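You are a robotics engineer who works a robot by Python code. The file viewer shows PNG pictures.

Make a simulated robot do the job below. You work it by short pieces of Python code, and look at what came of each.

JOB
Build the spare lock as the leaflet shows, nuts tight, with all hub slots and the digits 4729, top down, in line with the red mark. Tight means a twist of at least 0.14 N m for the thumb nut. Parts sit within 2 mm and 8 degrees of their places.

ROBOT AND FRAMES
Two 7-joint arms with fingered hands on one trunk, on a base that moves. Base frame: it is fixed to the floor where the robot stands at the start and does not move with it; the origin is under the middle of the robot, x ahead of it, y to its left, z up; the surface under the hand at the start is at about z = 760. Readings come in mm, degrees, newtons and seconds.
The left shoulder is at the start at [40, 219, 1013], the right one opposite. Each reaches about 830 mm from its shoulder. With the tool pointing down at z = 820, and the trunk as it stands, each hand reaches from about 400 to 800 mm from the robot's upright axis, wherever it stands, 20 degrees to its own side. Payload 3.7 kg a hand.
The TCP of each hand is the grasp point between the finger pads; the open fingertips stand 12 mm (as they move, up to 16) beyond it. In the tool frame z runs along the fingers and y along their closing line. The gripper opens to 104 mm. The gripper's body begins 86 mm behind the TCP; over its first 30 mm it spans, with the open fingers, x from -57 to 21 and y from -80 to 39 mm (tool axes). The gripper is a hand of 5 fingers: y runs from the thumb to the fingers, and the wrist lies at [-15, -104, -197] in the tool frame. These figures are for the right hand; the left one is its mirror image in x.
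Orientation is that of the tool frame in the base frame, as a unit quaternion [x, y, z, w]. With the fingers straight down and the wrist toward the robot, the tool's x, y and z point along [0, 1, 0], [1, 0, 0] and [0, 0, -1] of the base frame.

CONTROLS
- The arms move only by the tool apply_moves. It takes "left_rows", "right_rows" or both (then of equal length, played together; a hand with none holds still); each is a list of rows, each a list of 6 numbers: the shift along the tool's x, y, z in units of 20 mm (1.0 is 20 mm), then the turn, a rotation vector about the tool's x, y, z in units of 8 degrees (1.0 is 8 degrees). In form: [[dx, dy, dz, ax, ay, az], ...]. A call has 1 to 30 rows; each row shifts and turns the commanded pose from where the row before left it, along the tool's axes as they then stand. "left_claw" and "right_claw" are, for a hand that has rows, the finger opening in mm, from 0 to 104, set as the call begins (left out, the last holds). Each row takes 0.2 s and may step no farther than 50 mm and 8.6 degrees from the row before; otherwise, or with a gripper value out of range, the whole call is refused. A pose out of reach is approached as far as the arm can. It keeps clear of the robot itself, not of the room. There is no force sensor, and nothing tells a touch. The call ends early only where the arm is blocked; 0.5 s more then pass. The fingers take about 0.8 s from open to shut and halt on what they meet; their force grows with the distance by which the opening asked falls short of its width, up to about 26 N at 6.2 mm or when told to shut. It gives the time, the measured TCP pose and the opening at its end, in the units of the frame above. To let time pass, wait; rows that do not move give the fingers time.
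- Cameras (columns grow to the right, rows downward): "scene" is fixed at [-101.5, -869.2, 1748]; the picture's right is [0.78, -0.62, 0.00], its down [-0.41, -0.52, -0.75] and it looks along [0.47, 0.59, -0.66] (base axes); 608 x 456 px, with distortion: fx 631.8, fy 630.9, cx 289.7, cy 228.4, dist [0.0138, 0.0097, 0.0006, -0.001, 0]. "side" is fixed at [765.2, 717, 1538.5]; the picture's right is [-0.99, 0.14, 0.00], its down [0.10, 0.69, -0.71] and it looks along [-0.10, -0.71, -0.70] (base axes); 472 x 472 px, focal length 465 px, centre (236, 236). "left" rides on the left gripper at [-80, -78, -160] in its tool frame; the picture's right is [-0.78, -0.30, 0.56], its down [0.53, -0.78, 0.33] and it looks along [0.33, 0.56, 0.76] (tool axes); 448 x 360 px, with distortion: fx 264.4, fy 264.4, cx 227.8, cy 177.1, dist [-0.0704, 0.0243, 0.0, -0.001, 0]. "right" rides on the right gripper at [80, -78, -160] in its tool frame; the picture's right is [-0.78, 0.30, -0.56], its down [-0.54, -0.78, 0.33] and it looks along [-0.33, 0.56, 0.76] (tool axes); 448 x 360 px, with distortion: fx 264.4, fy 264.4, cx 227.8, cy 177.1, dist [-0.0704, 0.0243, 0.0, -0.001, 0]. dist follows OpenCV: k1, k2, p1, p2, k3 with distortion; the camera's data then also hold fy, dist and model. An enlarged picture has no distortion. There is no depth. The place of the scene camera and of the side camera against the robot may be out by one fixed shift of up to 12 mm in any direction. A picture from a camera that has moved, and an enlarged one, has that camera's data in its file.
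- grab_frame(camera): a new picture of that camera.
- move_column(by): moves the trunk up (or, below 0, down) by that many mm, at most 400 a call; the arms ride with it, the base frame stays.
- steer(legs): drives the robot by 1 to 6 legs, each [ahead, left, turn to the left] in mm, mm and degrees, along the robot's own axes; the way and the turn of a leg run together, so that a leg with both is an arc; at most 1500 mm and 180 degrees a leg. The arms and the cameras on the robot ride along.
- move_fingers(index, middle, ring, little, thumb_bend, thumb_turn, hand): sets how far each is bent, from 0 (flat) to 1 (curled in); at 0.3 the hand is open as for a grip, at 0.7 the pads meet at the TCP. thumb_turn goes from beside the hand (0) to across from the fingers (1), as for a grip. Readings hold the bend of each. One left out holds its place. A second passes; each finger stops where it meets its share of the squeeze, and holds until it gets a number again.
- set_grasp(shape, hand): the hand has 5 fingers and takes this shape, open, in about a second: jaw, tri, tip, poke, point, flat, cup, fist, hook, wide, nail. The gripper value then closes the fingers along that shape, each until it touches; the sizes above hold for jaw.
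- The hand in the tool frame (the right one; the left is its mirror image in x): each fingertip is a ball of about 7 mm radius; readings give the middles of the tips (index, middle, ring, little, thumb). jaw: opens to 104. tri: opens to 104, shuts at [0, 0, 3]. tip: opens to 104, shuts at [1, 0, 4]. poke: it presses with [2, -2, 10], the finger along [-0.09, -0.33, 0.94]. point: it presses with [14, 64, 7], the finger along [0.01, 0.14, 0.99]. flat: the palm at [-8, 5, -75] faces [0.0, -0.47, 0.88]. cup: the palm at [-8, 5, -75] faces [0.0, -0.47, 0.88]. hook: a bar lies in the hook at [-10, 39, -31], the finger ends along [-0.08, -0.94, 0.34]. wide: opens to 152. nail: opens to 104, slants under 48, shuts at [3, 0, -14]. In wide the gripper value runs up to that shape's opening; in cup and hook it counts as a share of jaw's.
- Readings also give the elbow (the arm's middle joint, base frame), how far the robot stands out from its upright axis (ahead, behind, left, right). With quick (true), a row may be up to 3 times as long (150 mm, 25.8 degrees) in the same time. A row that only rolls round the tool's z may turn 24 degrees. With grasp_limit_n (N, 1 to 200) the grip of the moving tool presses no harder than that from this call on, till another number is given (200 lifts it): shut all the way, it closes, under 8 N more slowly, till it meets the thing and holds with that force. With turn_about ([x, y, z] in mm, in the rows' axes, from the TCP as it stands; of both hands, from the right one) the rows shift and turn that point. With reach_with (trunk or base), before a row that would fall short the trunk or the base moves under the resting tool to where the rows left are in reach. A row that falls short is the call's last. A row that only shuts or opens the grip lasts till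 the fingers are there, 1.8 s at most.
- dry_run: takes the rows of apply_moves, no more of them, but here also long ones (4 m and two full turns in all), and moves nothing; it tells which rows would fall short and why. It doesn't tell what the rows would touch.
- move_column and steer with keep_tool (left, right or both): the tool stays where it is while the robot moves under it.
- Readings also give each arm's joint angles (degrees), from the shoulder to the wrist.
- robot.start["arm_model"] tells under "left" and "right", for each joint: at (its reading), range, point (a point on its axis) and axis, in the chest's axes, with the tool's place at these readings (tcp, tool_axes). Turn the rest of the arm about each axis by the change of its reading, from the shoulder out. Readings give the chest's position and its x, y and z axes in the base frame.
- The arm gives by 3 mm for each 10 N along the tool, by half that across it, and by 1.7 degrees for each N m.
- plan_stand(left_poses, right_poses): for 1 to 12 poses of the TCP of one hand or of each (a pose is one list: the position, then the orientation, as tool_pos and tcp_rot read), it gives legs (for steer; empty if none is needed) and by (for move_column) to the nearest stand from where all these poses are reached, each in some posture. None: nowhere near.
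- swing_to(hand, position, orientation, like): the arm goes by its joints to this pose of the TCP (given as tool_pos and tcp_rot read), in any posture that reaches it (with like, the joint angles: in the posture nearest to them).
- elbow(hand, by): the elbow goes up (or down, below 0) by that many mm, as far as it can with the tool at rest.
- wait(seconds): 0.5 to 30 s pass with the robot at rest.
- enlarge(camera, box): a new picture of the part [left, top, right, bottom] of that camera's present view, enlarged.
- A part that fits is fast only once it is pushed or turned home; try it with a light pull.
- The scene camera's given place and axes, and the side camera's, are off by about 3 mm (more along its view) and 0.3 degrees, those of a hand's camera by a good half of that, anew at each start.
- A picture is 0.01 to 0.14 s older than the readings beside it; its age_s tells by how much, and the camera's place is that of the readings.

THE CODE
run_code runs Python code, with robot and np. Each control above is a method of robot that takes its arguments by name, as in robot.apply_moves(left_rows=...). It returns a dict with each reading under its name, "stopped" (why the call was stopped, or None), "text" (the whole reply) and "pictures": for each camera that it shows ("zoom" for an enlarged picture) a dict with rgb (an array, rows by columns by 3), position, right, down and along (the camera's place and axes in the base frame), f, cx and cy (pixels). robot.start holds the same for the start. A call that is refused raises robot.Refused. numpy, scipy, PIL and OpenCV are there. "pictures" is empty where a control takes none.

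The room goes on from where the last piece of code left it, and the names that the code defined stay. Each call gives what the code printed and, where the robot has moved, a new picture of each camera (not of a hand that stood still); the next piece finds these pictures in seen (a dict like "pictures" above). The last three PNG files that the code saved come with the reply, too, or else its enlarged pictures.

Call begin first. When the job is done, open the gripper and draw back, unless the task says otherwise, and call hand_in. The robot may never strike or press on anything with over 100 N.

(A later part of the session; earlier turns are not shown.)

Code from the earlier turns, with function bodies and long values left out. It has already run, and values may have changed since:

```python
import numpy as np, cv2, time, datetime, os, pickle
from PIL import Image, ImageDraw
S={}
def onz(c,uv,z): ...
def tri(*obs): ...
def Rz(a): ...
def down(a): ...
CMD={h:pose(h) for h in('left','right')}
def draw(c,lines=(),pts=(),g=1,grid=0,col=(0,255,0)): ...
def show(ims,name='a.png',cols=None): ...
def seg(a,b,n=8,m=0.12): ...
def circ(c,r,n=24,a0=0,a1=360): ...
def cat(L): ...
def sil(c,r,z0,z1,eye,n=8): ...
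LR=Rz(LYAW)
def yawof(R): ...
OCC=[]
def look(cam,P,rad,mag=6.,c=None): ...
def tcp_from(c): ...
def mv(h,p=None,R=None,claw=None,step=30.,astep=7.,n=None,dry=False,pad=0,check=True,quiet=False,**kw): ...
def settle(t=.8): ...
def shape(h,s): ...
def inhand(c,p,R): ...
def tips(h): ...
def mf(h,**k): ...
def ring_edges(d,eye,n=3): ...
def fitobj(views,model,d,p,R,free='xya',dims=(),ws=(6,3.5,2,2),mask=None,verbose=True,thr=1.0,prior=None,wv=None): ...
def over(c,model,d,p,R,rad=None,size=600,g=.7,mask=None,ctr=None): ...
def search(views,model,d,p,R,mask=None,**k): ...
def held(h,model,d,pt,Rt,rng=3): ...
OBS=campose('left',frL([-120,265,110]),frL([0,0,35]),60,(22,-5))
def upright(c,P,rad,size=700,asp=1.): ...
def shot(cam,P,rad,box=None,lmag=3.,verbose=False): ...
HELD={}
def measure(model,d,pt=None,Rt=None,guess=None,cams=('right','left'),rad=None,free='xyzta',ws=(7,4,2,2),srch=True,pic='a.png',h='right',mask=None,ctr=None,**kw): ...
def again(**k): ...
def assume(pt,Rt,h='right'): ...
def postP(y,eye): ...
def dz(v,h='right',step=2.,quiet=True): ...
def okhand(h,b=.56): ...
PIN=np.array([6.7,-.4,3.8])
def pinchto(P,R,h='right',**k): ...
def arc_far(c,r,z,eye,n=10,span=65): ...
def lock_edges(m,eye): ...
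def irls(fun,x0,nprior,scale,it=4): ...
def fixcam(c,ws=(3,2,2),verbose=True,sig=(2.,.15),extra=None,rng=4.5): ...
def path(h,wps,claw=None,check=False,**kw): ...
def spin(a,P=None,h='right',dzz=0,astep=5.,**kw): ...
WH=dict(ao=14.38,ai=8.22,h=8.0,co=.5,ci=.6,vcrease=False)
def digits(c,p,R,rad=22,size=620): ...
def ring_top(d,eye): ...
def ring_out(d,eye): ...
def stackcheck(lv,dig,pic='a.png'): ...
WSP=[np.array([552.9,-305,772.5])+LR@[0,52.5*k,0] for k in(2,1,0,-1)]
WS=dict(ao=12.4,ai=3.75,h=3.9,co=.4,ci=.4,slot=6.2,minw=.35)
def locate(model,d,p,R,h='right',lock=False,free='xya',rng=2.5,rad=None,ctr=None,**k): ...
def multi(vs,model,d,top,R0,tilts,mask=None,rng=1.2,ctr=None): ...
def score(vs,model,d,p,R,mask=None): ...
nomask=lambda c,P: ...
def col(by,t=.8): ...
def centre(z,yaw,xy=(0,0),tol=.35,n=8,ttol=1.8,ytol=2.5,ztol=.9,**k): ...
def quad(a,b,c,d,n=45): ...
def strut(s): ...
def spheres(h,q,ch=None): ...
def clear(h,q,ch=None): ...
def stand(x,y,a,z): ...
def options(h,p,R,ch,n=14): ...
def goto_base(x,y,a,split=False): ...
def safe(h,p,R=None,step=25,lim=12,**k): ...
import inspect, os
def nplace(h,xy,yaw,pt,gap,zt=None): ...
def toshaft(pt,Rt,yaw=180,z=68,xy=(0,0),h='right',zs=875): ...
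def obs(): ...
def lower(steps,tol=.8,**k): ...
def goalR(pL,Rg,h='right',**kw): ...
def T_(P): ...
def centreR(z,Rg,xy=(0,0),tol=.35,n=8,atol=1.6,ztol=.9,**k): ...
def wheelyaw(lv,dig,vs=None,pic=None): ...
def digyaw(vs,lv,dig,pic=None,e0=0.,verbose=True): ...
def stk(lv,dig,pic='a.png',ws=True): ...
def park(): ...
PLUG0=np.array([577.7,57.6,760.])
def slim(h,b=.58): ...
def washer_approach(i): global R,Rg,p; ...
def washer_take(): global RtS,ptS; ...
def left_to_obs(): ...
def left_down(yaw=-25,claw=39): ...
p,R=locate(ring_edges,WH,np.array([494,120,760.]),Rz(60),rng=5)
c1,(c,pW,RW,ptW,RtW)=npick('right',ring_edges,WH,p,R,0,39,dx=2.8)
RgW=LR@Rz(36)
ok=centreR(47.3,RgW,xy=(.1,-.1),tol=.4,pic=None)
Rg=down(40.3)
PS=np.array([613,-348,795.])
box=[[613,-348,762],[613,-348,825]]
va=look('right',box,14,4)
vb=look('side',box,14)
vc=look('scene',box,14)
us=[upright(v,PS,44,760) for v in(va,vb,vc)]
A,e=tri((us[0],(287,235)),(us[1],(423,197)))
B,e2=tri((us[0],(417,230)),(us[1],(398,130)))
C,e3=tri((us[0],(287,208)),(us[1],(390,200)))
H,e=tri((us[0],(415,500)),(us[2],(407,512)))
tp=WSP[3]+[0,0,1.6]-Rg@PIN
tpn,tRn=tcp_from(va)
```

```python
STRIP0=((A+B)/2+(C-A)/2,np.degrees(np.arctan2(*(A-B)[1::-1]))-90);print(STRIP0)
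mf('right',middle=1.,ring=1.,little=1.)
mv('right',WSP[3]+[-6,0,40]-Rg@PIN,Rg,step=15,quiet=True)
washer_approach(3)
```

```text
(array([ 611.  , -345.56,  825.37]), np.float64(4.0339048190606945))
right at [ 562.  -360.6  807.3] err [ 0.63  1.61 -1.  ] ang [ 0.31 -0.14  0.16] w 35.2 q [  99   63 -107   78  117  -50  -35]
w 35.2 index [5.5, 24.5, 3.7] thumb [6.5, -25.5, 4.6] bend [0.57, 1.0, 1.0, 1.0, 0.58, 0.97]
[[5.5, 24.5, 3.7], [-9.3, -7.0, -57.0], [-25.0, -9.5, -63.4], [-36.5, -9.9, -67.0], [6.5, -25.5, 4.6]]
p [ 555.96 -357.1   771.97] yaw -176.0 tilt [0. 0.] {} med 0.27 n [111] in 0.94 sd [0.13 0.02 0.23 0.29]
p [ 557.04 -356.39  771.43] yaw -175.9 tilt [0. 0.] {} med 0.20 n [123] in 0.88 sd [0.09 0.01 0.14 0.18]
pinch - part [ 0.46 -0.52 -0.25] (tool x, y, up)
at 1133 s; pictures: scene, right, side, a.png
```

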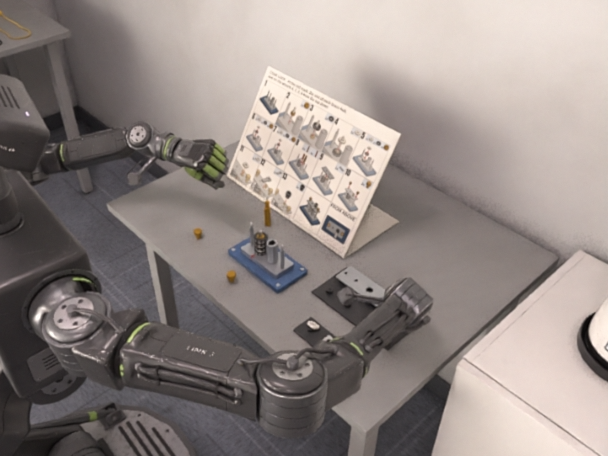

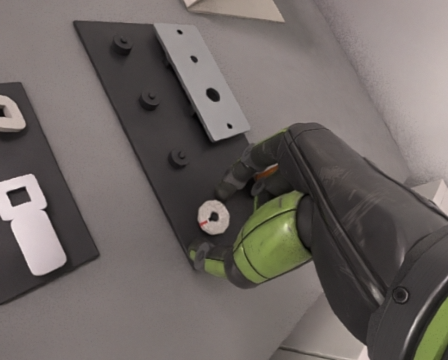

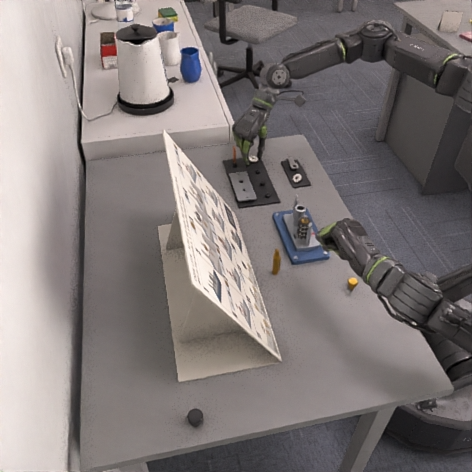

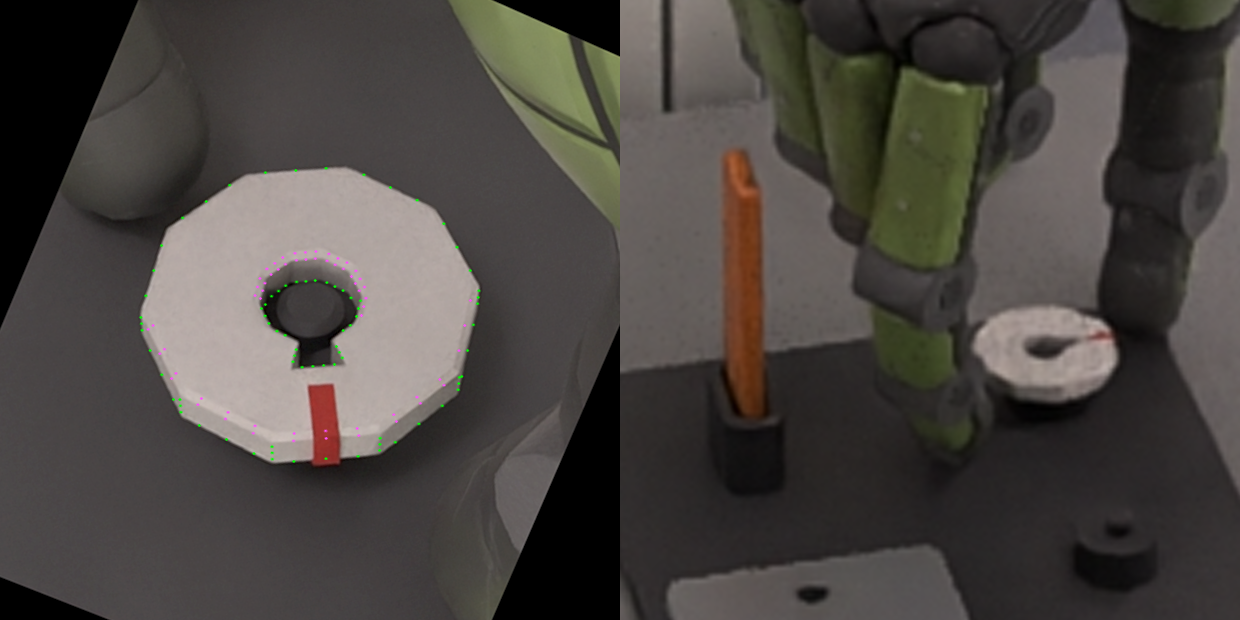

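```python
pinchto(p+[0,0,1.6],Rg,quiet=True);settle(.6)
mf('right',index=.665,thumb_bend=.638,thumb_turn=.95);settle(1);tips('right')
dz(12,step=3);settle();tips('right')
c,p2,R2,ptS,RtS=held('right',ring_edges,WS,np.array([6.7,0,5.7]),Rg.T@R)
show(over(c,ring_edges,WS,p2,R2,22,620),'b.png')
assert S['right_width']>19 and abs(ptS[2]-5.7)<2.5 and np.linalg.norm(RtS[:2,2])<.17
toshaft(ptS,RtS,yaw=180,z=68,zs=885);obs();settle(1)
measure(ring_edges,WS,ptS,RtS,pic=None);tips('right')
ok=centre(61.5,180,xy=(-.1,.15),tol=.3,n=10);print(ok)
```

```text
w 22.9 index [5.6, 19.4, 4.2] thumb [8.3, -18.0, 3.8] bend [0.59, 1.0, 1.0, 1.0, 0.64, 0.97]
w 22.9 index [5.4, 19.1, 5.4] thumb [8.0, -18.8, 3.6] bend [0.59, 1.0, 1.0, 1.0, 0.61, 0.97]
p [ 557.15 -355.49  784.71] yaw 179.8 tilt [3.47 2.36] {} med 0.15 n [109] in 0.84 sd [0.16 0.01 0.24 0.22 0.2  0.17]
in tool: origin [6.71 0.31 6.23] axis tilt [ 0.19 -4.34] yaw vs tool 139.8
right at [499.3 -31.4 856.1] err [ 0.29  1.1  -1.54] ang [ 0.13  0.1  -0.08] w 22.5 q [ 112   35 -114  108   79  -38   39]
left at [510.4 106.4 883.5] err [ 1.24 -1.92  1.48] ang [-0.04  0.2   0.54] w 0.0 q [ 39  52 -38 108 116 -32 -75]
LOCK pos [-1.31  1.32 67.74] yaw 180.3 tilt [ 0.18 -0.48] | tool [6.97 0.05 5.57] | tcp-cmd [-1.01  1.22 -0.9 ]
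w 22.5 index [5.4, 19.1, 5.4] thumb [8.0, -18.8, 3.6] bend [0.59, 1.0, 1.0, 1.0, 0.61, 0.97]
LOCK pos [-0.24 -1.1  61.16] yaw 180.3 tilt [ 0.24 -0.52] | tool [6.87 0.11 5.79] | tcp-cmd [-1.19 -0.01 -1.02]
LOCK pos [-0.07  0.08 61.04] yaw 180.3 tilt [ 0.1  -0.42] | tool [6.87 0.1  5.78] | tcp-cmd [-1.12  0.37 -1.49]
True
at 1151 s; pictures: scene, right, left, side, b.png, a.png
```

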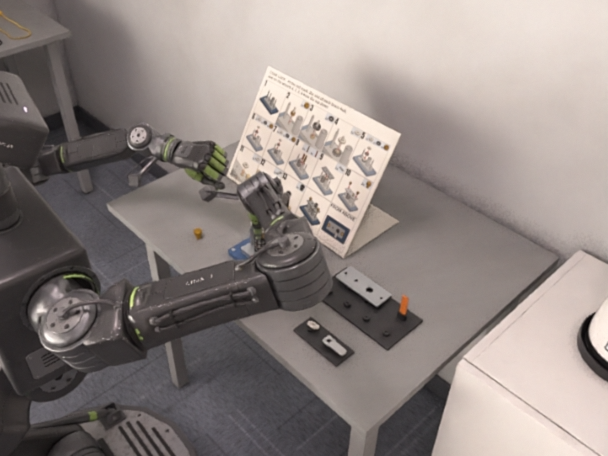

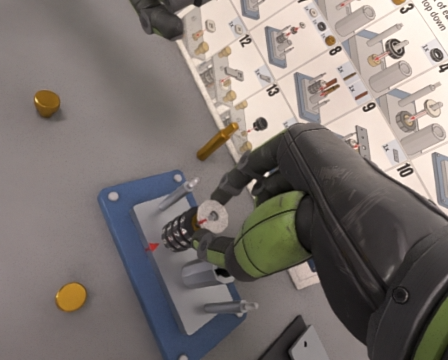

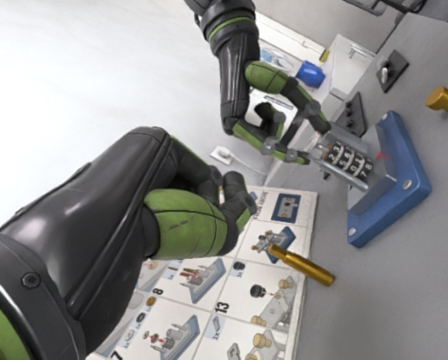

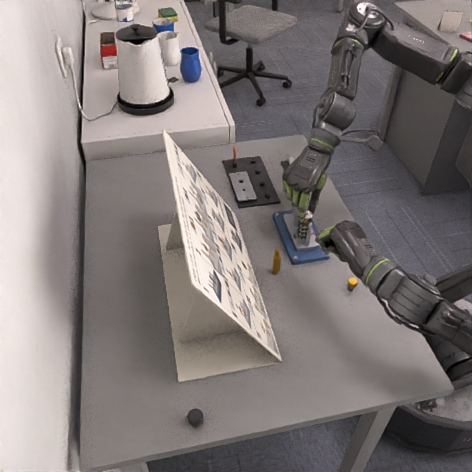

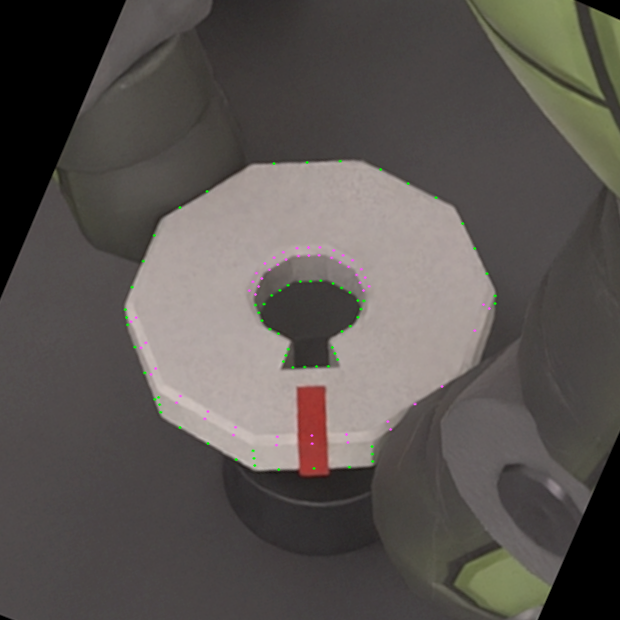

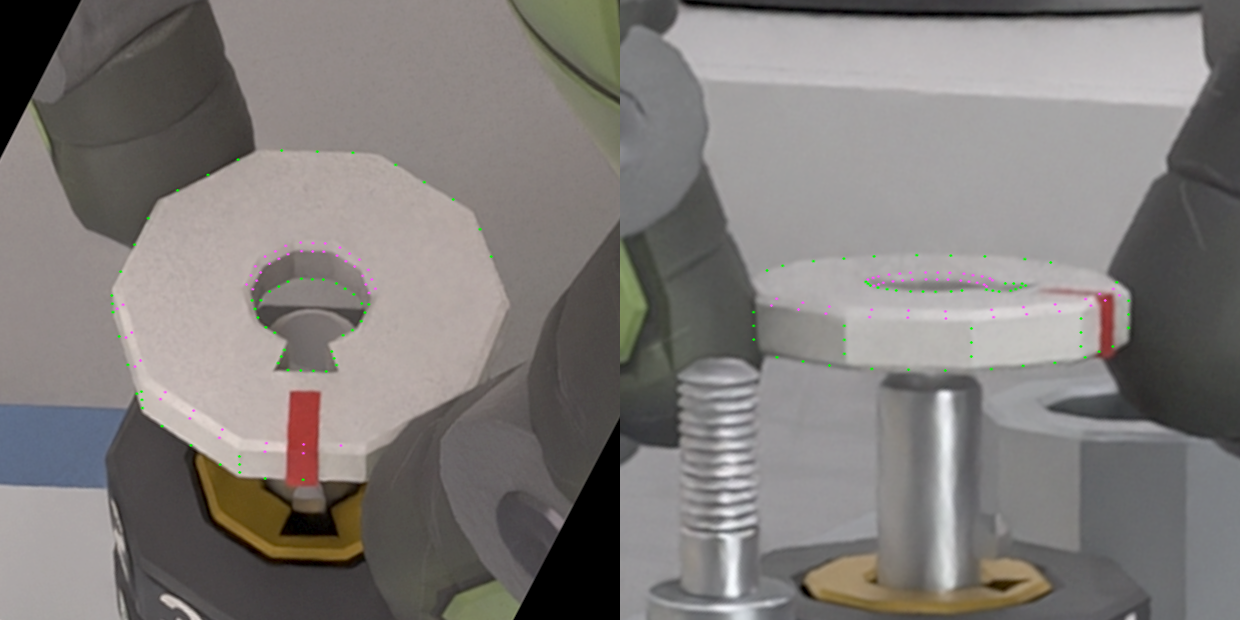

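```python
ok=lower([2.5,2.5,4],tol=1.);print(ok)
if ok:
    mf('right',index=.55,thumb_bend=.57);settle(1);tips('right')
    col(1023-S['chest position'][2]);dz(8,step=4);settle();stk(3,4)
```

```text
col -2.5 chest [2.5, 3.0, 1023.9]
LOCK pos [-0.22  0.04 58.83] yaw 180.2 tilt [ 0.08 -0.42] | tool [6.87 0.09 5.78] | tcp-cmd [-1.27  0.31 -1.2 ]
col -2.5 chest [3.3, 2.2, 1021.2]
LOCK pos [-0.08  0.06 56.84] yaw 180.3 tilt [-0.53  0.48] | tool [6.56 0.23 5.74] | tcp-cmd [-1.44  0.47 -0.75]
col -4 chest [2.4, 2.1, 1017.1]
LOCK pos [-0.28 -0.06 52.98] yaw 179.4 tilt [ 0.43 -0.41] | tool [6.77 0.13 5.69] | tcp-cmd [-1.42  0.27 -0.65]
True
w 42.1 index [6.1, 29.4, 6.7] thumb [6.4, -27.2, 3.6] bend [0.51, 1.0, 1.0, 1.0, 0.56, 0.97]
col 5.899999999999977 chest [2.5, 2.2, 1020.0]
LOCK pos [ 0.3  -0.31 44.97] yaw 178.6 tilt [0. 0.] | tool [ 6.4  -1.11 26.63] | tcp-cmd [-1.42  0.05 -1.58]
wheel 2 digit 7 off -1.1 xy [ 0.26 -0.15] faces 5 res [-0.03  0.02  0.07  0.04 -0.11]
wheel 3 digit 4 off -0.9 xy [ 0.41 -0.26] faces 4 res [ 0.03  0.07 -0.08 -0.02]
at 1161 s; pictures: scene, right, left, side, a.png
```

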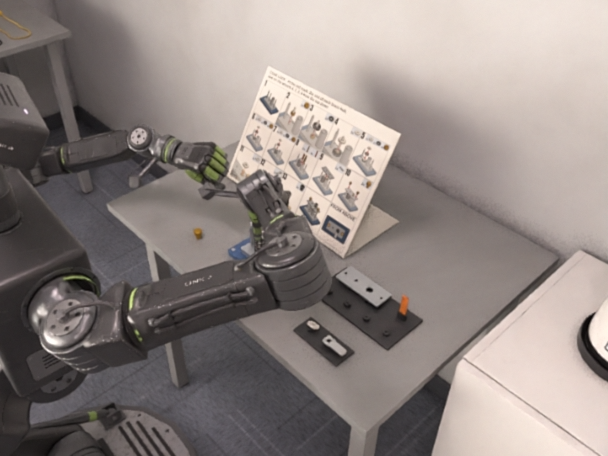

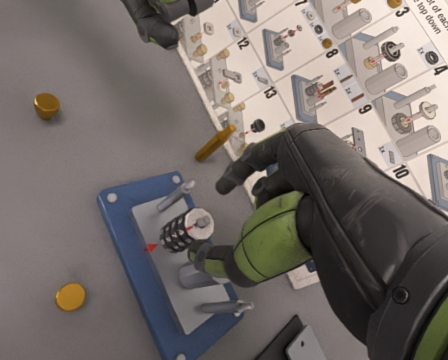

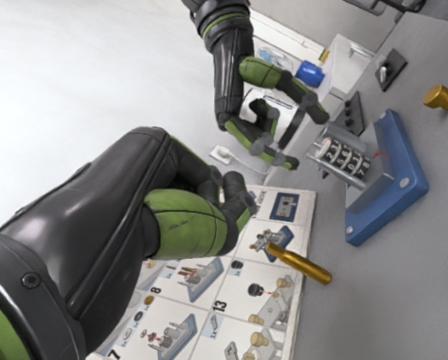

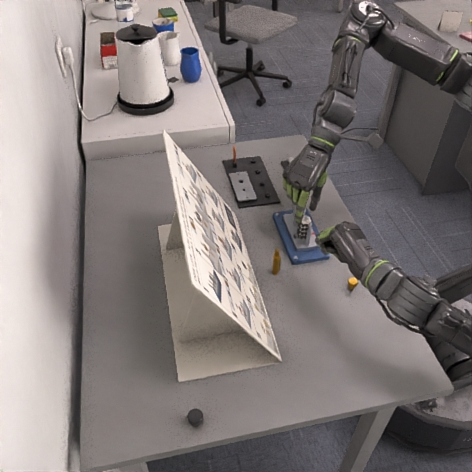

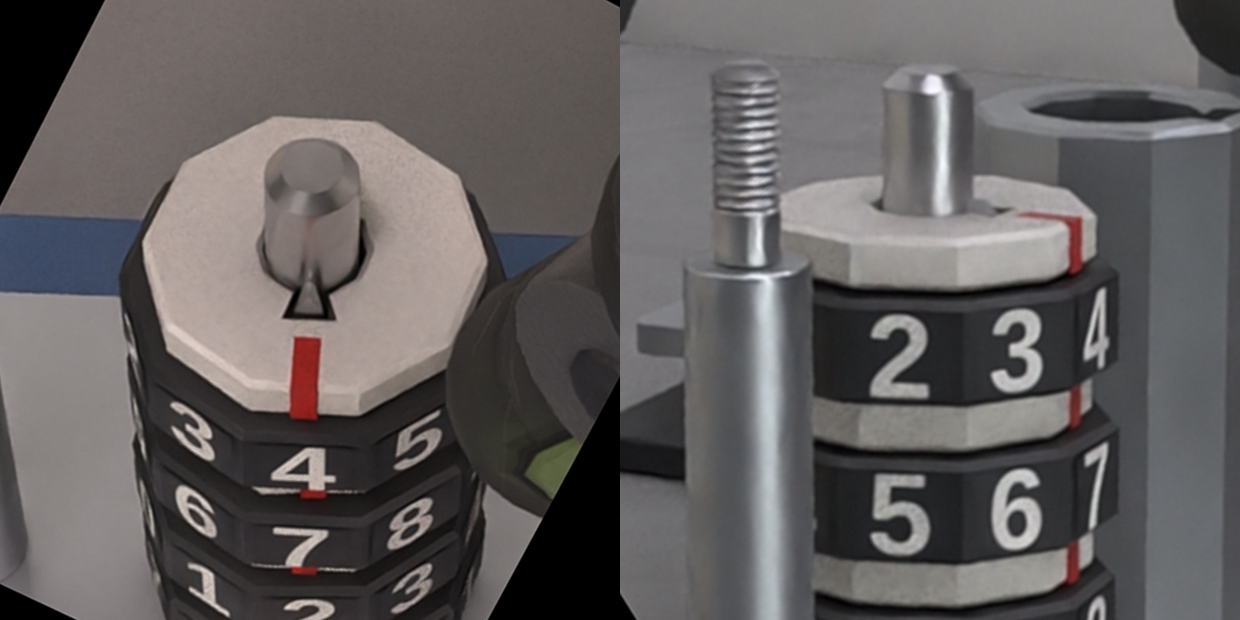

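View /tmp/leaf.png

```text
The path /tmp/leaf.png does not exist. Please provide a valid path.
```

```python
print(os.getcwd(),[f for f in os.listdir('.') if f.endswith('png')])
im=Image.open('leaf.png');print(im.size);im.save('a.png')
```

```text
/workdir/runs/start0 ['leaf.png', 'a.png', 'b.png']
(1500, 1060)
at 1161 s; pictures: a.png
```

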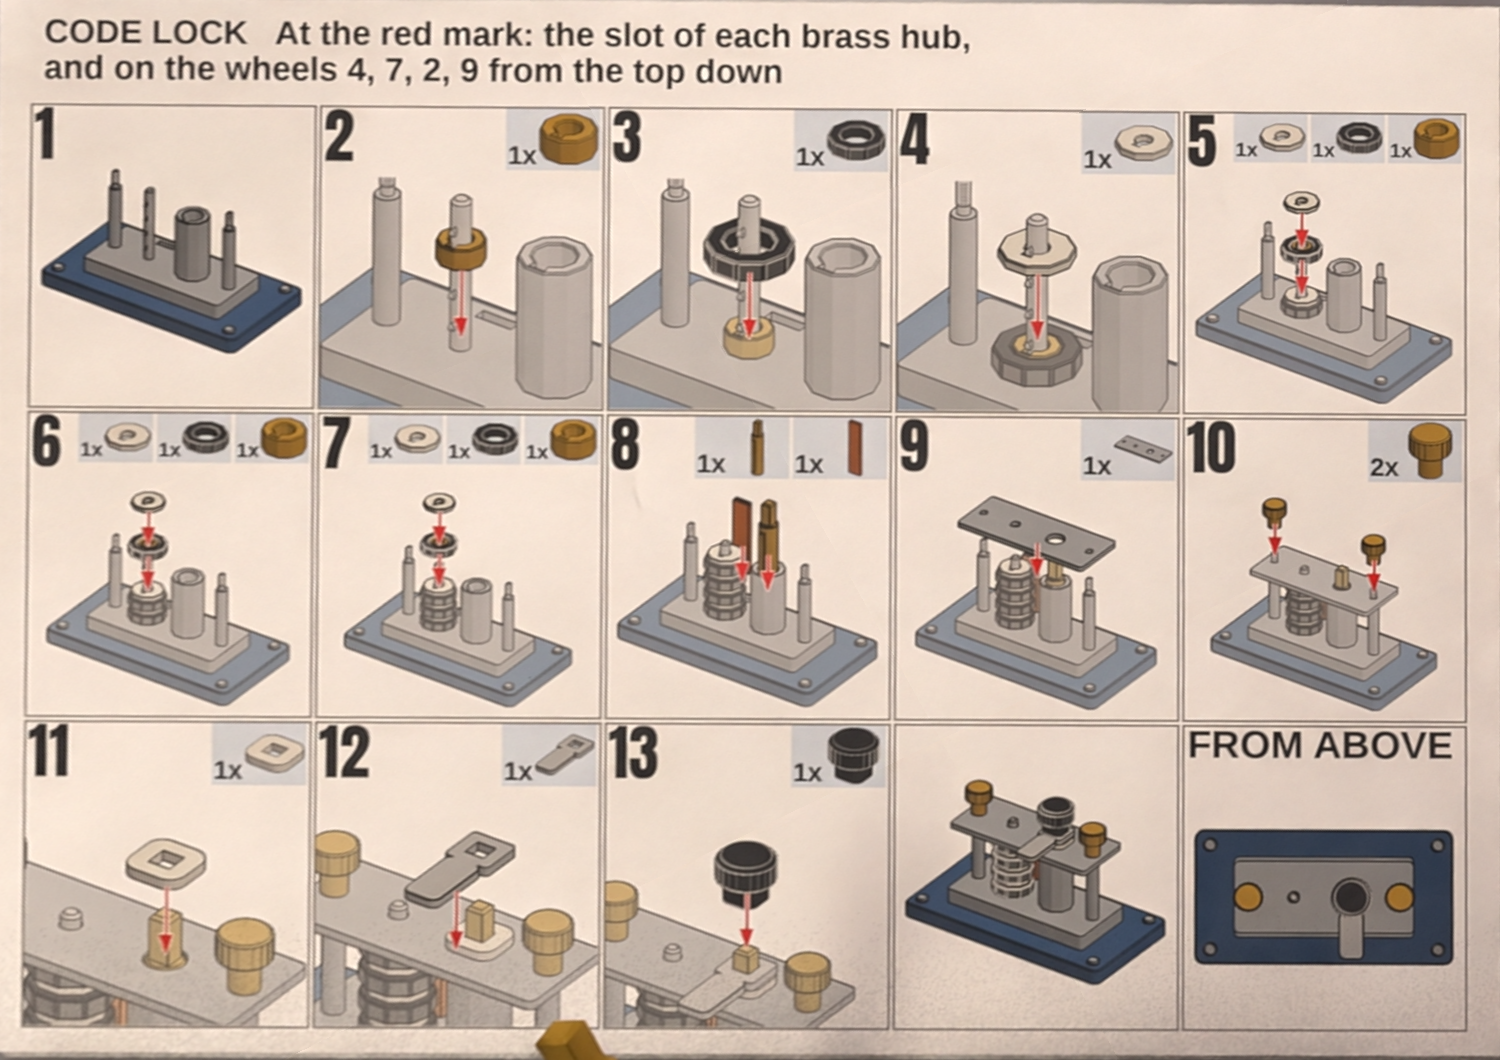

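```python
OCC[:]=[(0,0,13.8,0,44.4),(0,0,12.3,44,48.6)]
mv('left',OBS[0]+[-15,95,10],OBS[1],step=20)
mv('right',CMD['right'][0]*[1,1,0]+[0,0,890],step=12,quiet=True)
mv('right',[560,40,885],down(35),step=20);settle()
PG=PLUG0+[0,0,37];box=[PLUG0,PLUG0+[0,0,75]]
va=look('right',box,14,5);vb=look('side',box,14);vc=look('left',box,14,6)
us=[upright(v,PG,44,900) for v in(va,vb,vc)]
show([draw(u,[],grid=50,g=.7)[:,250:650] for u in us])
```

```text
left at [496.2 200.8 892.4] err [ 2.04 -2.52  0.38] ang [-0.15  0.06  0.17] w 0.0 q [ 29  60 -23 105 133 -44 -88]
right at [560.8  40.7 883. ] err [ 0.8  0.7 -2. ] ang [-0.1   0.05  0.23] w 41.9 q [ 112   15 -111   84   91  -47   38]
at 1165 s; pictures: scene, right, left, side, a.png
```

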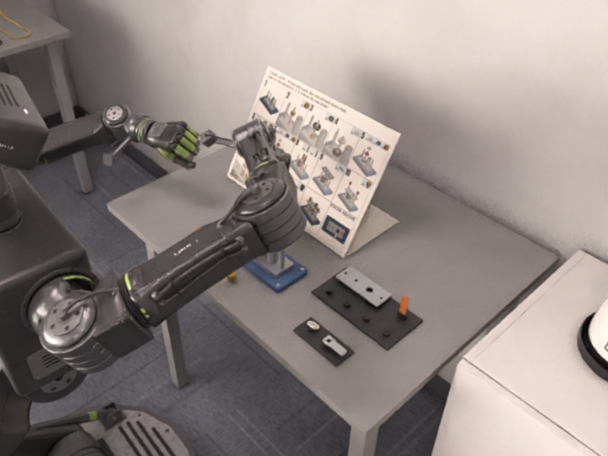

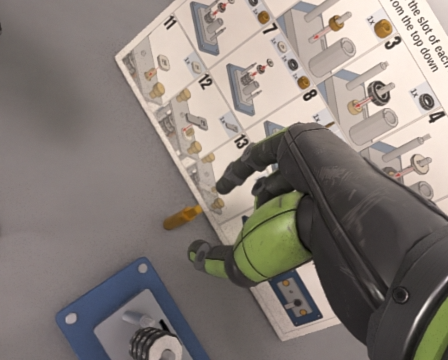

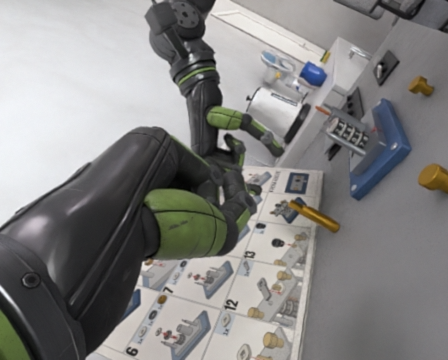

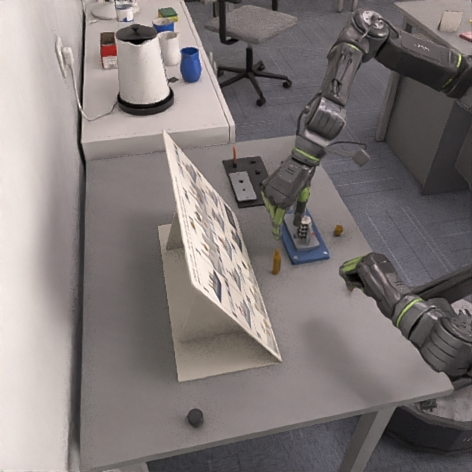

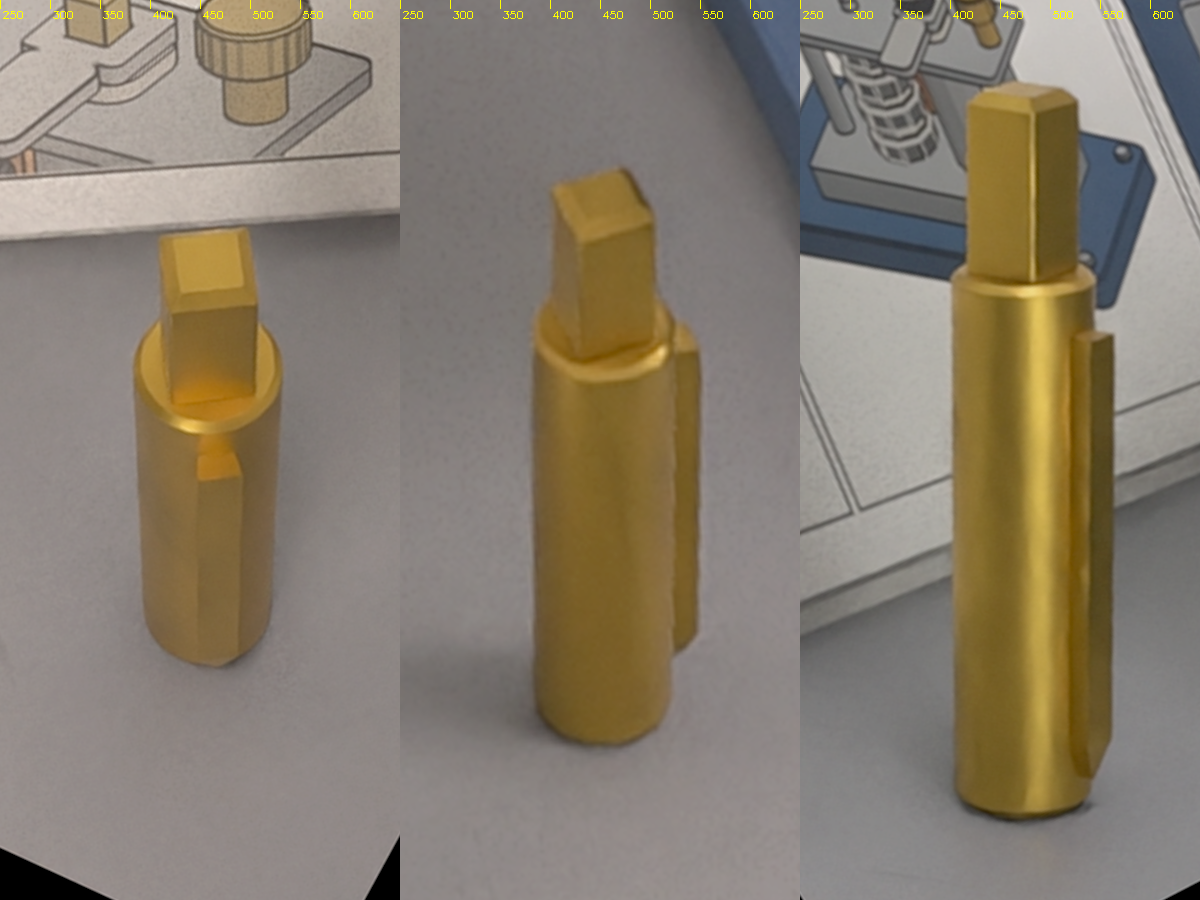

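```python
def plug_edges(d,eye):
    r,zs,s,h,kw,kr,kz=d['r'],d['zs'],d['s'],d['h'],d['kw'],d['kr'],d['kz'];L=[];V=[]
    def add(sg,v=1.):L.append(sg);V.append(np.broadcast_to(np.array(v,float),len(sg[0])))
    az=np.degrees(np.arctan2(eye[1],eye[0]))
    sg=sil([0,0],r,3,zs-3,eye,14);a=abs(np.degrees(np.arctan2(sg[0][:,1],sg[0][:,0])));add(sg,(a>52)|(sg[0][:,2]>kz+3))
    sg=circ([0,0,zs-.7],r,12,az-70,az+70);add(sg,.5)
    sg=circ([0,0,.7],r,10,az-65,az+65);a=abs(np.degrees(np.arctan2(sg[0][:,1],sg[0][:,0])));add(sg,(a>35)*1.)
    co=np.array([[1,1],[-1,1],[-1,-1],[1,-1]])*s;N=np.array([[0,1],[-1,0],[0,-1],[1,0]]);f=N@eye[:2]>s
    for i in range(4):
        add(seg([*co[i]*.985,zs+2],[*co[i]*.985,h-2],7,.05),1. if f[i]!=f[i-1] else(.8 if f[i] else 0))
        a,b=co[i],co[(i+1)%4];k=(s-1)/s
        add(seg([*a,h-1],[*b,h-1],3,.25),.5 if f[i] else(1. if (eye[2]-h)>np.linalg.norm(eye[:2]) else 0));add(seg([*a*k,h],[*b*k,h],3,.25),.5 if f[i] or (eye[2]-h)>np.linalg.norm(eye[:2]) else 1.)
        add(seg([*a,zs],[*b,zs],3,.25),.5*f[i])
    for sgn in(1,-1): add(seg([kr,sgn*kw,8],[kr,sgn*kw,kz-1],8,.05),1.*(eye[0]>-10 or eye[1]*sgn>60)*(eye[0]>kr or eye[1]*sgn>0))
    add(seg([kr,-kw,kz],[kr,kw,kz],3,.25),1.*(eye[0]>30))
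    P,T=cat(L);return P,T,np.concatenate(V)
PL=dict(r=6.9,zs=54.,s=4.,h=73.,kw=2.,kr=9.5,kz=48.5,ao=10)
vs=[va,vb,vc]
p,R=search([va,vc],plug_edges,PL,PLUG0,Rz(190),rng=2,step=.5,yaws=np.arange(-12,13,3.))
p,R,_=fitobj([va,vc],plug_edges,PL,p,R,'xyza');p,R,d=fitobj([va,vc],plug_edges,PL,p,R,'xyza',('r','zs','s','h','kw','kr','kz'),ws=(5,3,2,2))
show([over(u,plug_edges,d,p,R)[:,250:650] for u in us])
```

```text
p [575.33  56.89 760.29] yaw -175.0 tilt [0. 0.] {} med 0.32 n [68, 64] in 0.81 sd [0.04 0.02 0.1  0.28]
p [575.41  56.93 760.35] yaw -174.1 tilt [0. 0.] {'r': 6.8, 'zs': 47.24, 's': 3.89, 'h': 72.75, 'kw': 2.04, 'kr': 9.43, 'kz': 47.14} med 0.18 n [64, 61] in 0.88 sd [ 0.05  0.02  0.07  0.32  0.02 25.    0.03  0.09  0.04  0.07 25.  ]
at 1165 s; pictures: a.png
```

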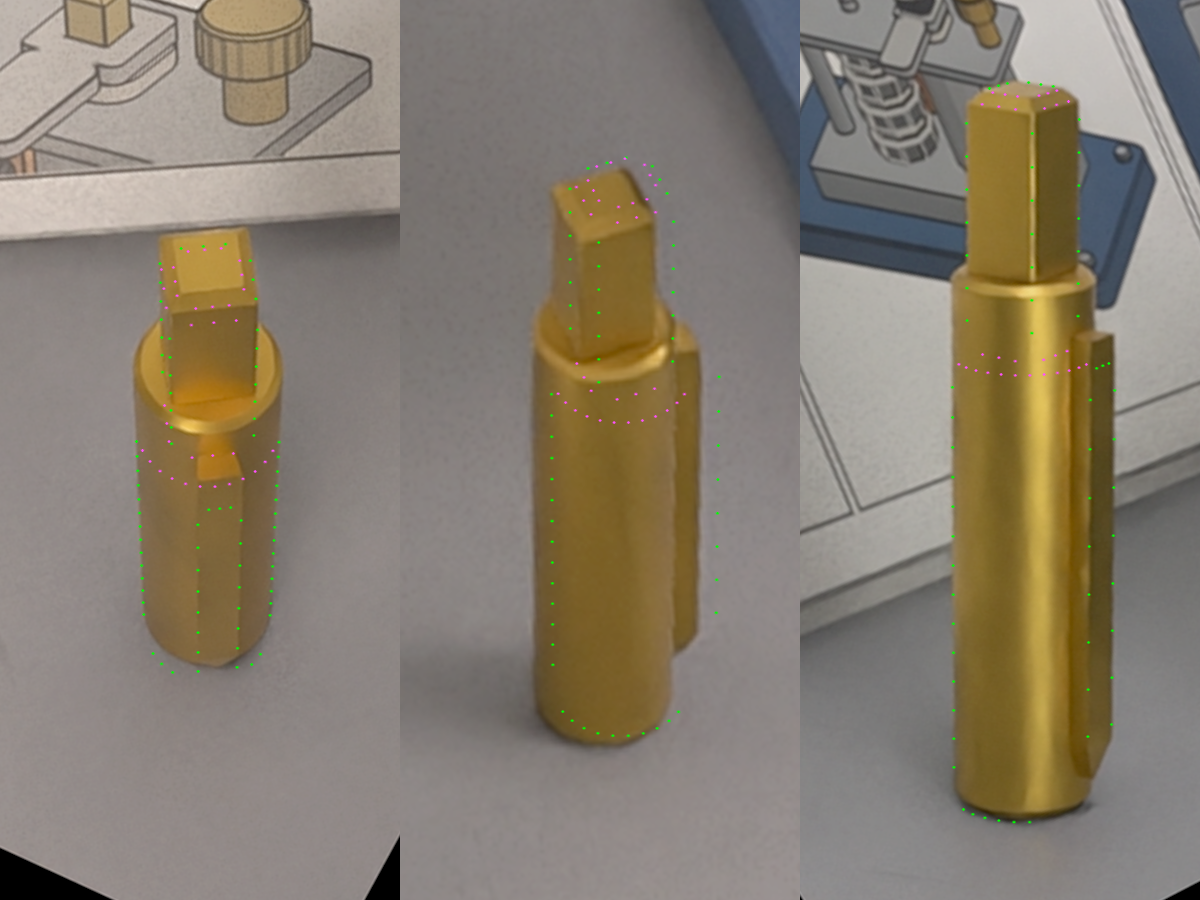

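```python
va=shot('right',PLUG0+[0,0,40],34,verbose=True);vc=shot('left',PLUG0+[0,0,37],42,verbose=True)
us=[upright(v,PG,44,900) for v in(va,vc)]
PL.update(r=6.8,s=3.9,zs=55,kz=50,kr=9.45,h=72.8)
p,R=search([va,vc],plug_edges,PL,np.array([576.5,57,760.]),Rz(186),rng=2,step=.5,yaws=[-3,0,3],zs=(-.5,0,.5))
p,R,_=fitobj([va,vc],plug_edges,PL,p,R,'xyza');p,R,d=fitobj([va,vc],plug_edges,PL,p,R,'xyza',('r','zs','s','h','kw','kr','kz'),ws=(5,3,2,2))
show([over(u,plug_edges,d,p,R)[:,250:650] for u in us])
```

```text
right fix [-0.58  0.02  0.67 -0.05  0.06 -0.04] n 141 med 0.18 in 0.92
left fix [ 0.94  1.7  -0.8   0.01 -0.12  0.19] n 311 med 0.33 in 0.78
p [577.9   56.89 758.5 ] yaw -173.0 tilt [0. 0.] {} med 0.38 n [73, 64] in 0.74 sd [0.03 0.03 0.05 0.33]
p [577.88  56.79 758.55] yaw -173.6 tilt [0. 0.] {'r': 6.96, 'zs': 54.33, 's': 3.93, 'h': 73.29, 'kw': 2.08, 'kr': 9.36, 'kz': 50.16} med 0.15 n [76, 66] in 0.88 sd [ 0.04  0.02  0.06  0.31  0.02 25.02  0.03  0.09  0.04  0.06  0.1 ]
at 1165 s; pictures: a.png
```

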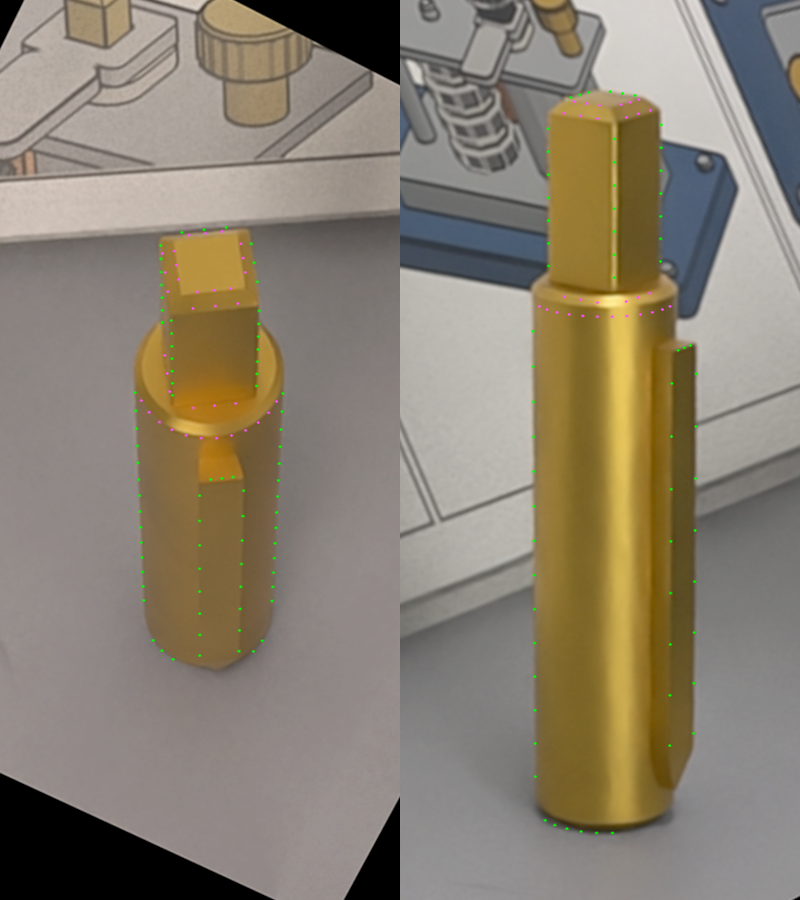

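```python
PL.update(r=6.97,s=3.95,zs=55.4,kz=50.15,kr=9.38,kw=2.06,h=73.3);pP,RP=p.copy(),R.copy()
shape('right','tip');mv('right',claw=24,grasp_limit_n=200,quiet=True);tips('right');print(S['right_fingertips'])
HELD['tp'],HELD['tR']=tcp_from(va)
Rg=down(yawof(RP)-180);TP=np.array([1.,-.3,3.5])
def tcpto(P,R,pin,h='right',**k):
    tp=np.array(P)-R@pin;r=mv(h,CMD[h][0]+(tp-HELD['tp']),R,**k);HELD['tp']=tp;HELD['tR']=R;return r
tcpto(pP+[0,0,95],Rg,TP,step=15,quiet=True);tcpto(pP+[0,0,66],Rg,TP,step=5);settle()
va=look('right',pP+[0,0,55],24);vc=look('left',pP+[0,0,60],26)
p,R=search([va],plug_edges,PL,pP,RP,rng=2.5,yaws=[0]);p,R,_=fitobj([va],plug_edges,PL,p,R,'xya');tp,tR=tcp_from(va)
print('square centre in tool',tR.T@(p+[0,0,65]-tp));tips('right')
show([over(upright(va,p+[0,0,58],26,620),plug_edges,PL,p,R),upright(vc,p+[0,0,62],26,620)['rgb']])
```

```text
w 23.1 index [1.5, 13.0, 2.5] thumb [0.7, -14.8, 1.0] bend [0.67, 0.94, 0.96, 0.97, 0.61, 1.0]
[[1.5, 13.0, 2.5], [-9.0, -4.1, -47.7], [-25.0, -7.3, -57.3], [-35.8, -7.7, -63.6], [0.7, -14.8, 1.0]]
right at [577.7  54.5 827.1] err [-1.03  0.33 -1.31] ang [ 0.02 -0.32  0.24] w 26.2 q [ 109    5 -117   80   76  -56   78]
p [578.6   56.91 758.55] yaw -173.2 tilt [0. 0.] {} med 0.47 n [99] in 0.68 sd [0.02 0.02 0.34]
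square centre in tool [1.82 1.18 5.34]
w 26.2 index [-0.3, 18.4, 3.9] thumb [-1.4, -20.2, 3.1] bend [0.61, 0.93, 0.95, 0.96, 0.6, 1.0]
at 1172 s; pictures: scene, right, side, a.png
```

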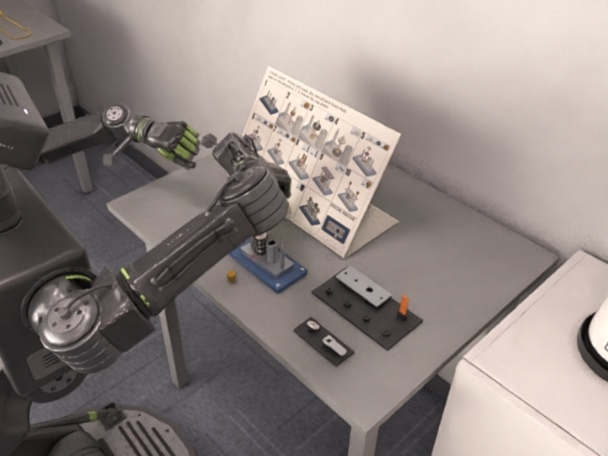

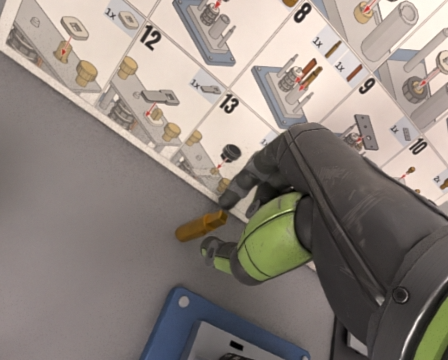

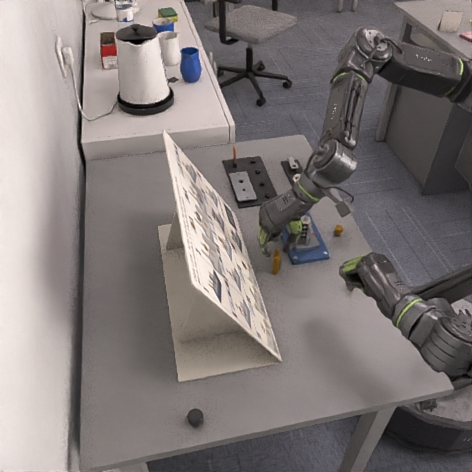

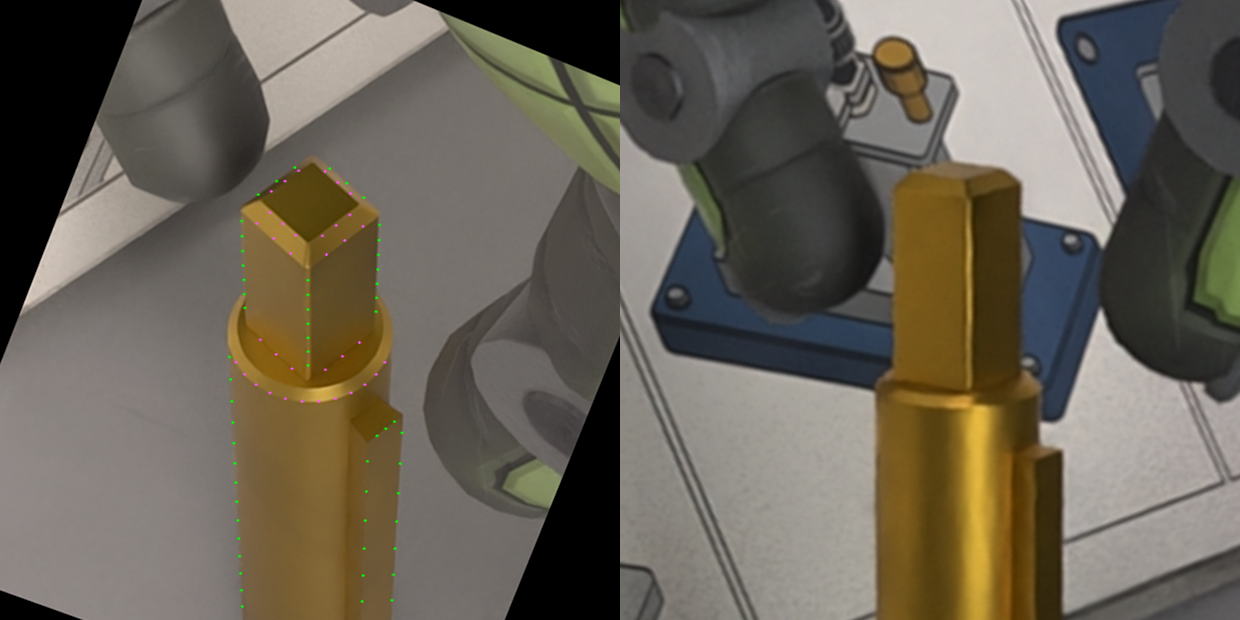

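```python
mv('right',CMD['right'][0]+Rg@[1.4,1.0,0],quiet=True);settle(.6)
mv('right',claw=0,grasp_limit_n=12,quiet=True);settle(1.2);tips('right')
dz(15,step=4);settle();tips('right')
va=look('right',pP+[0,0,55],38,5);vc=look('left',pP+[0,0,52],44)
tp,tR=tcp_from(va);p,R=search([va],plug_edges,PL,tp+tR@[1,-.3,68.8],RP,rng=2.5,yaws=[-4,0,4],zs=(-1.5,0,1.5));p,R,_=fitobj([va],plug_edges,PL,p,R,'xyzta');ptP,RtP=inhand(va,p,R)
show([over(upright(va,p+[0,0,40],44,760),plug_edges,PL,p,R)[:,130:630],upright(vc,p+[0,0,40],44,760)['rgb'][:,130:630]])
```

```text
w 5.5 index [2.7, 7.9, 4.2] thumb [-0.1, -9.0, 1.8] bend [0.69, 1.0, 1.0, 1.0, 0.68, 1.0]
w 4.2 index [2.7, 7.9, 4.2] thumb [0.8, -8.8, 3.0] bend [0.69, 1.0, 1.0, 1.0, 0.69, 1.0]
p [577.88  56.77 774.45] yaw -170.1 tilt [1.11 0.42] {} med 0.13 n [57] in 0.84 sd [0.34 0.23 0.71 0.11 0.16 0.58]
in tool: origin [ 0.91 -2.07 69.04] axis tilt [-0.24 -1.48] yaw vs tool 183.1
at 1178 s; pictures: scene, right, side, a.png
```

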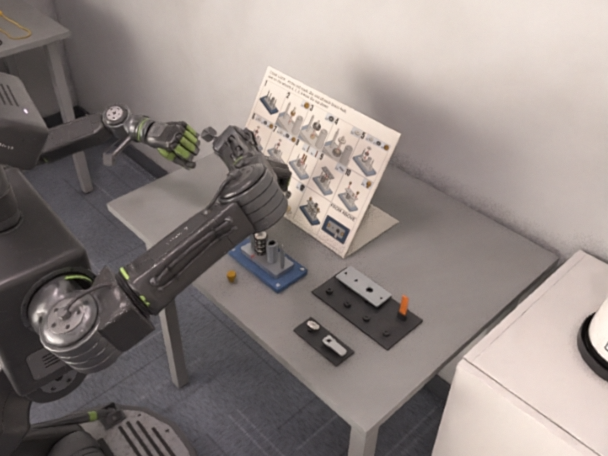

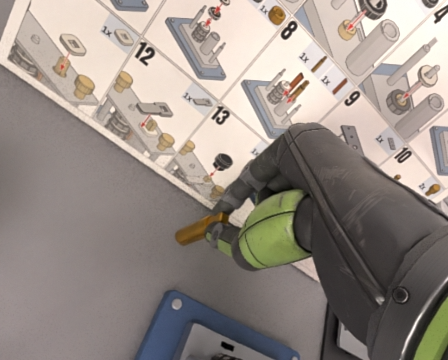

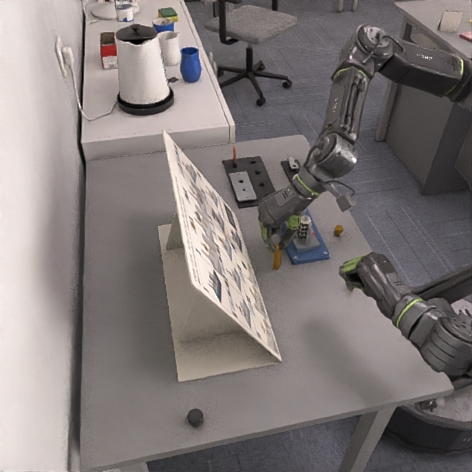

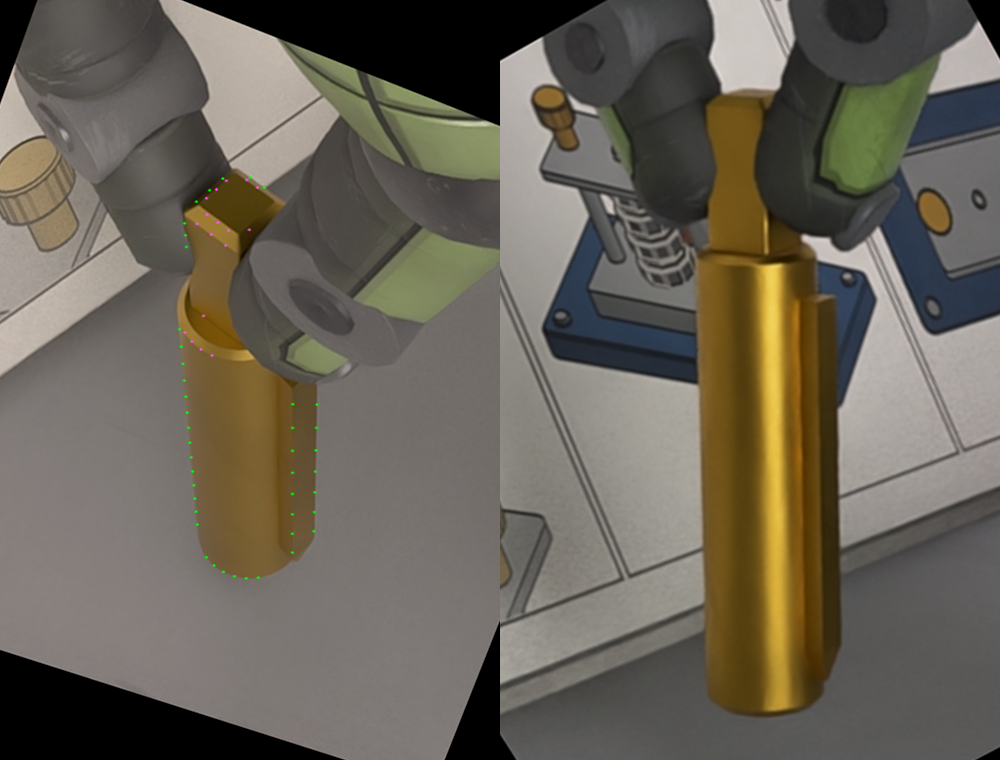

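```python
toshaft(ptP,RtP,yaw=180,z=58,xy=(0,-38),zs=935);obs();settle(1)
KP=dict(rad=30,ctr=[0,0,24])
measure(plug_edges,PL,ptP,RtP,**KP);tips('right')
```

```text
right at [496.7 -66.7 909.6] err [-1.27 -0.42 -0.9 ] ang [ 0.07 -0.14  0.09] w 3.7 q [ 124   29 -115  112   76  -66   86]
left at [510.6 105.9 882.6] err [ 1.44 -2.42  0.58] ang [-0.16  0.16  0.13] w 0.0 q [ 39  51 -38 108 116 -33 -75]
LOCK pos [  0.43 -37.88  56.72] yaw 179.2 tilt [-0.68 -0.16] | tool [ 0.96 -1.19 69.64] | tcp-cmd [-0.79 -0.02 -0.71]
w 3.7 index [2.6, 9.8, 3.5] thumb [0.8, -8.8, 3.0] bend [0.68, 1.0, 1.0, 1.0, 0.69, 1.0]
at 1187 s; pictures: scene, right, left, side, a.png
```

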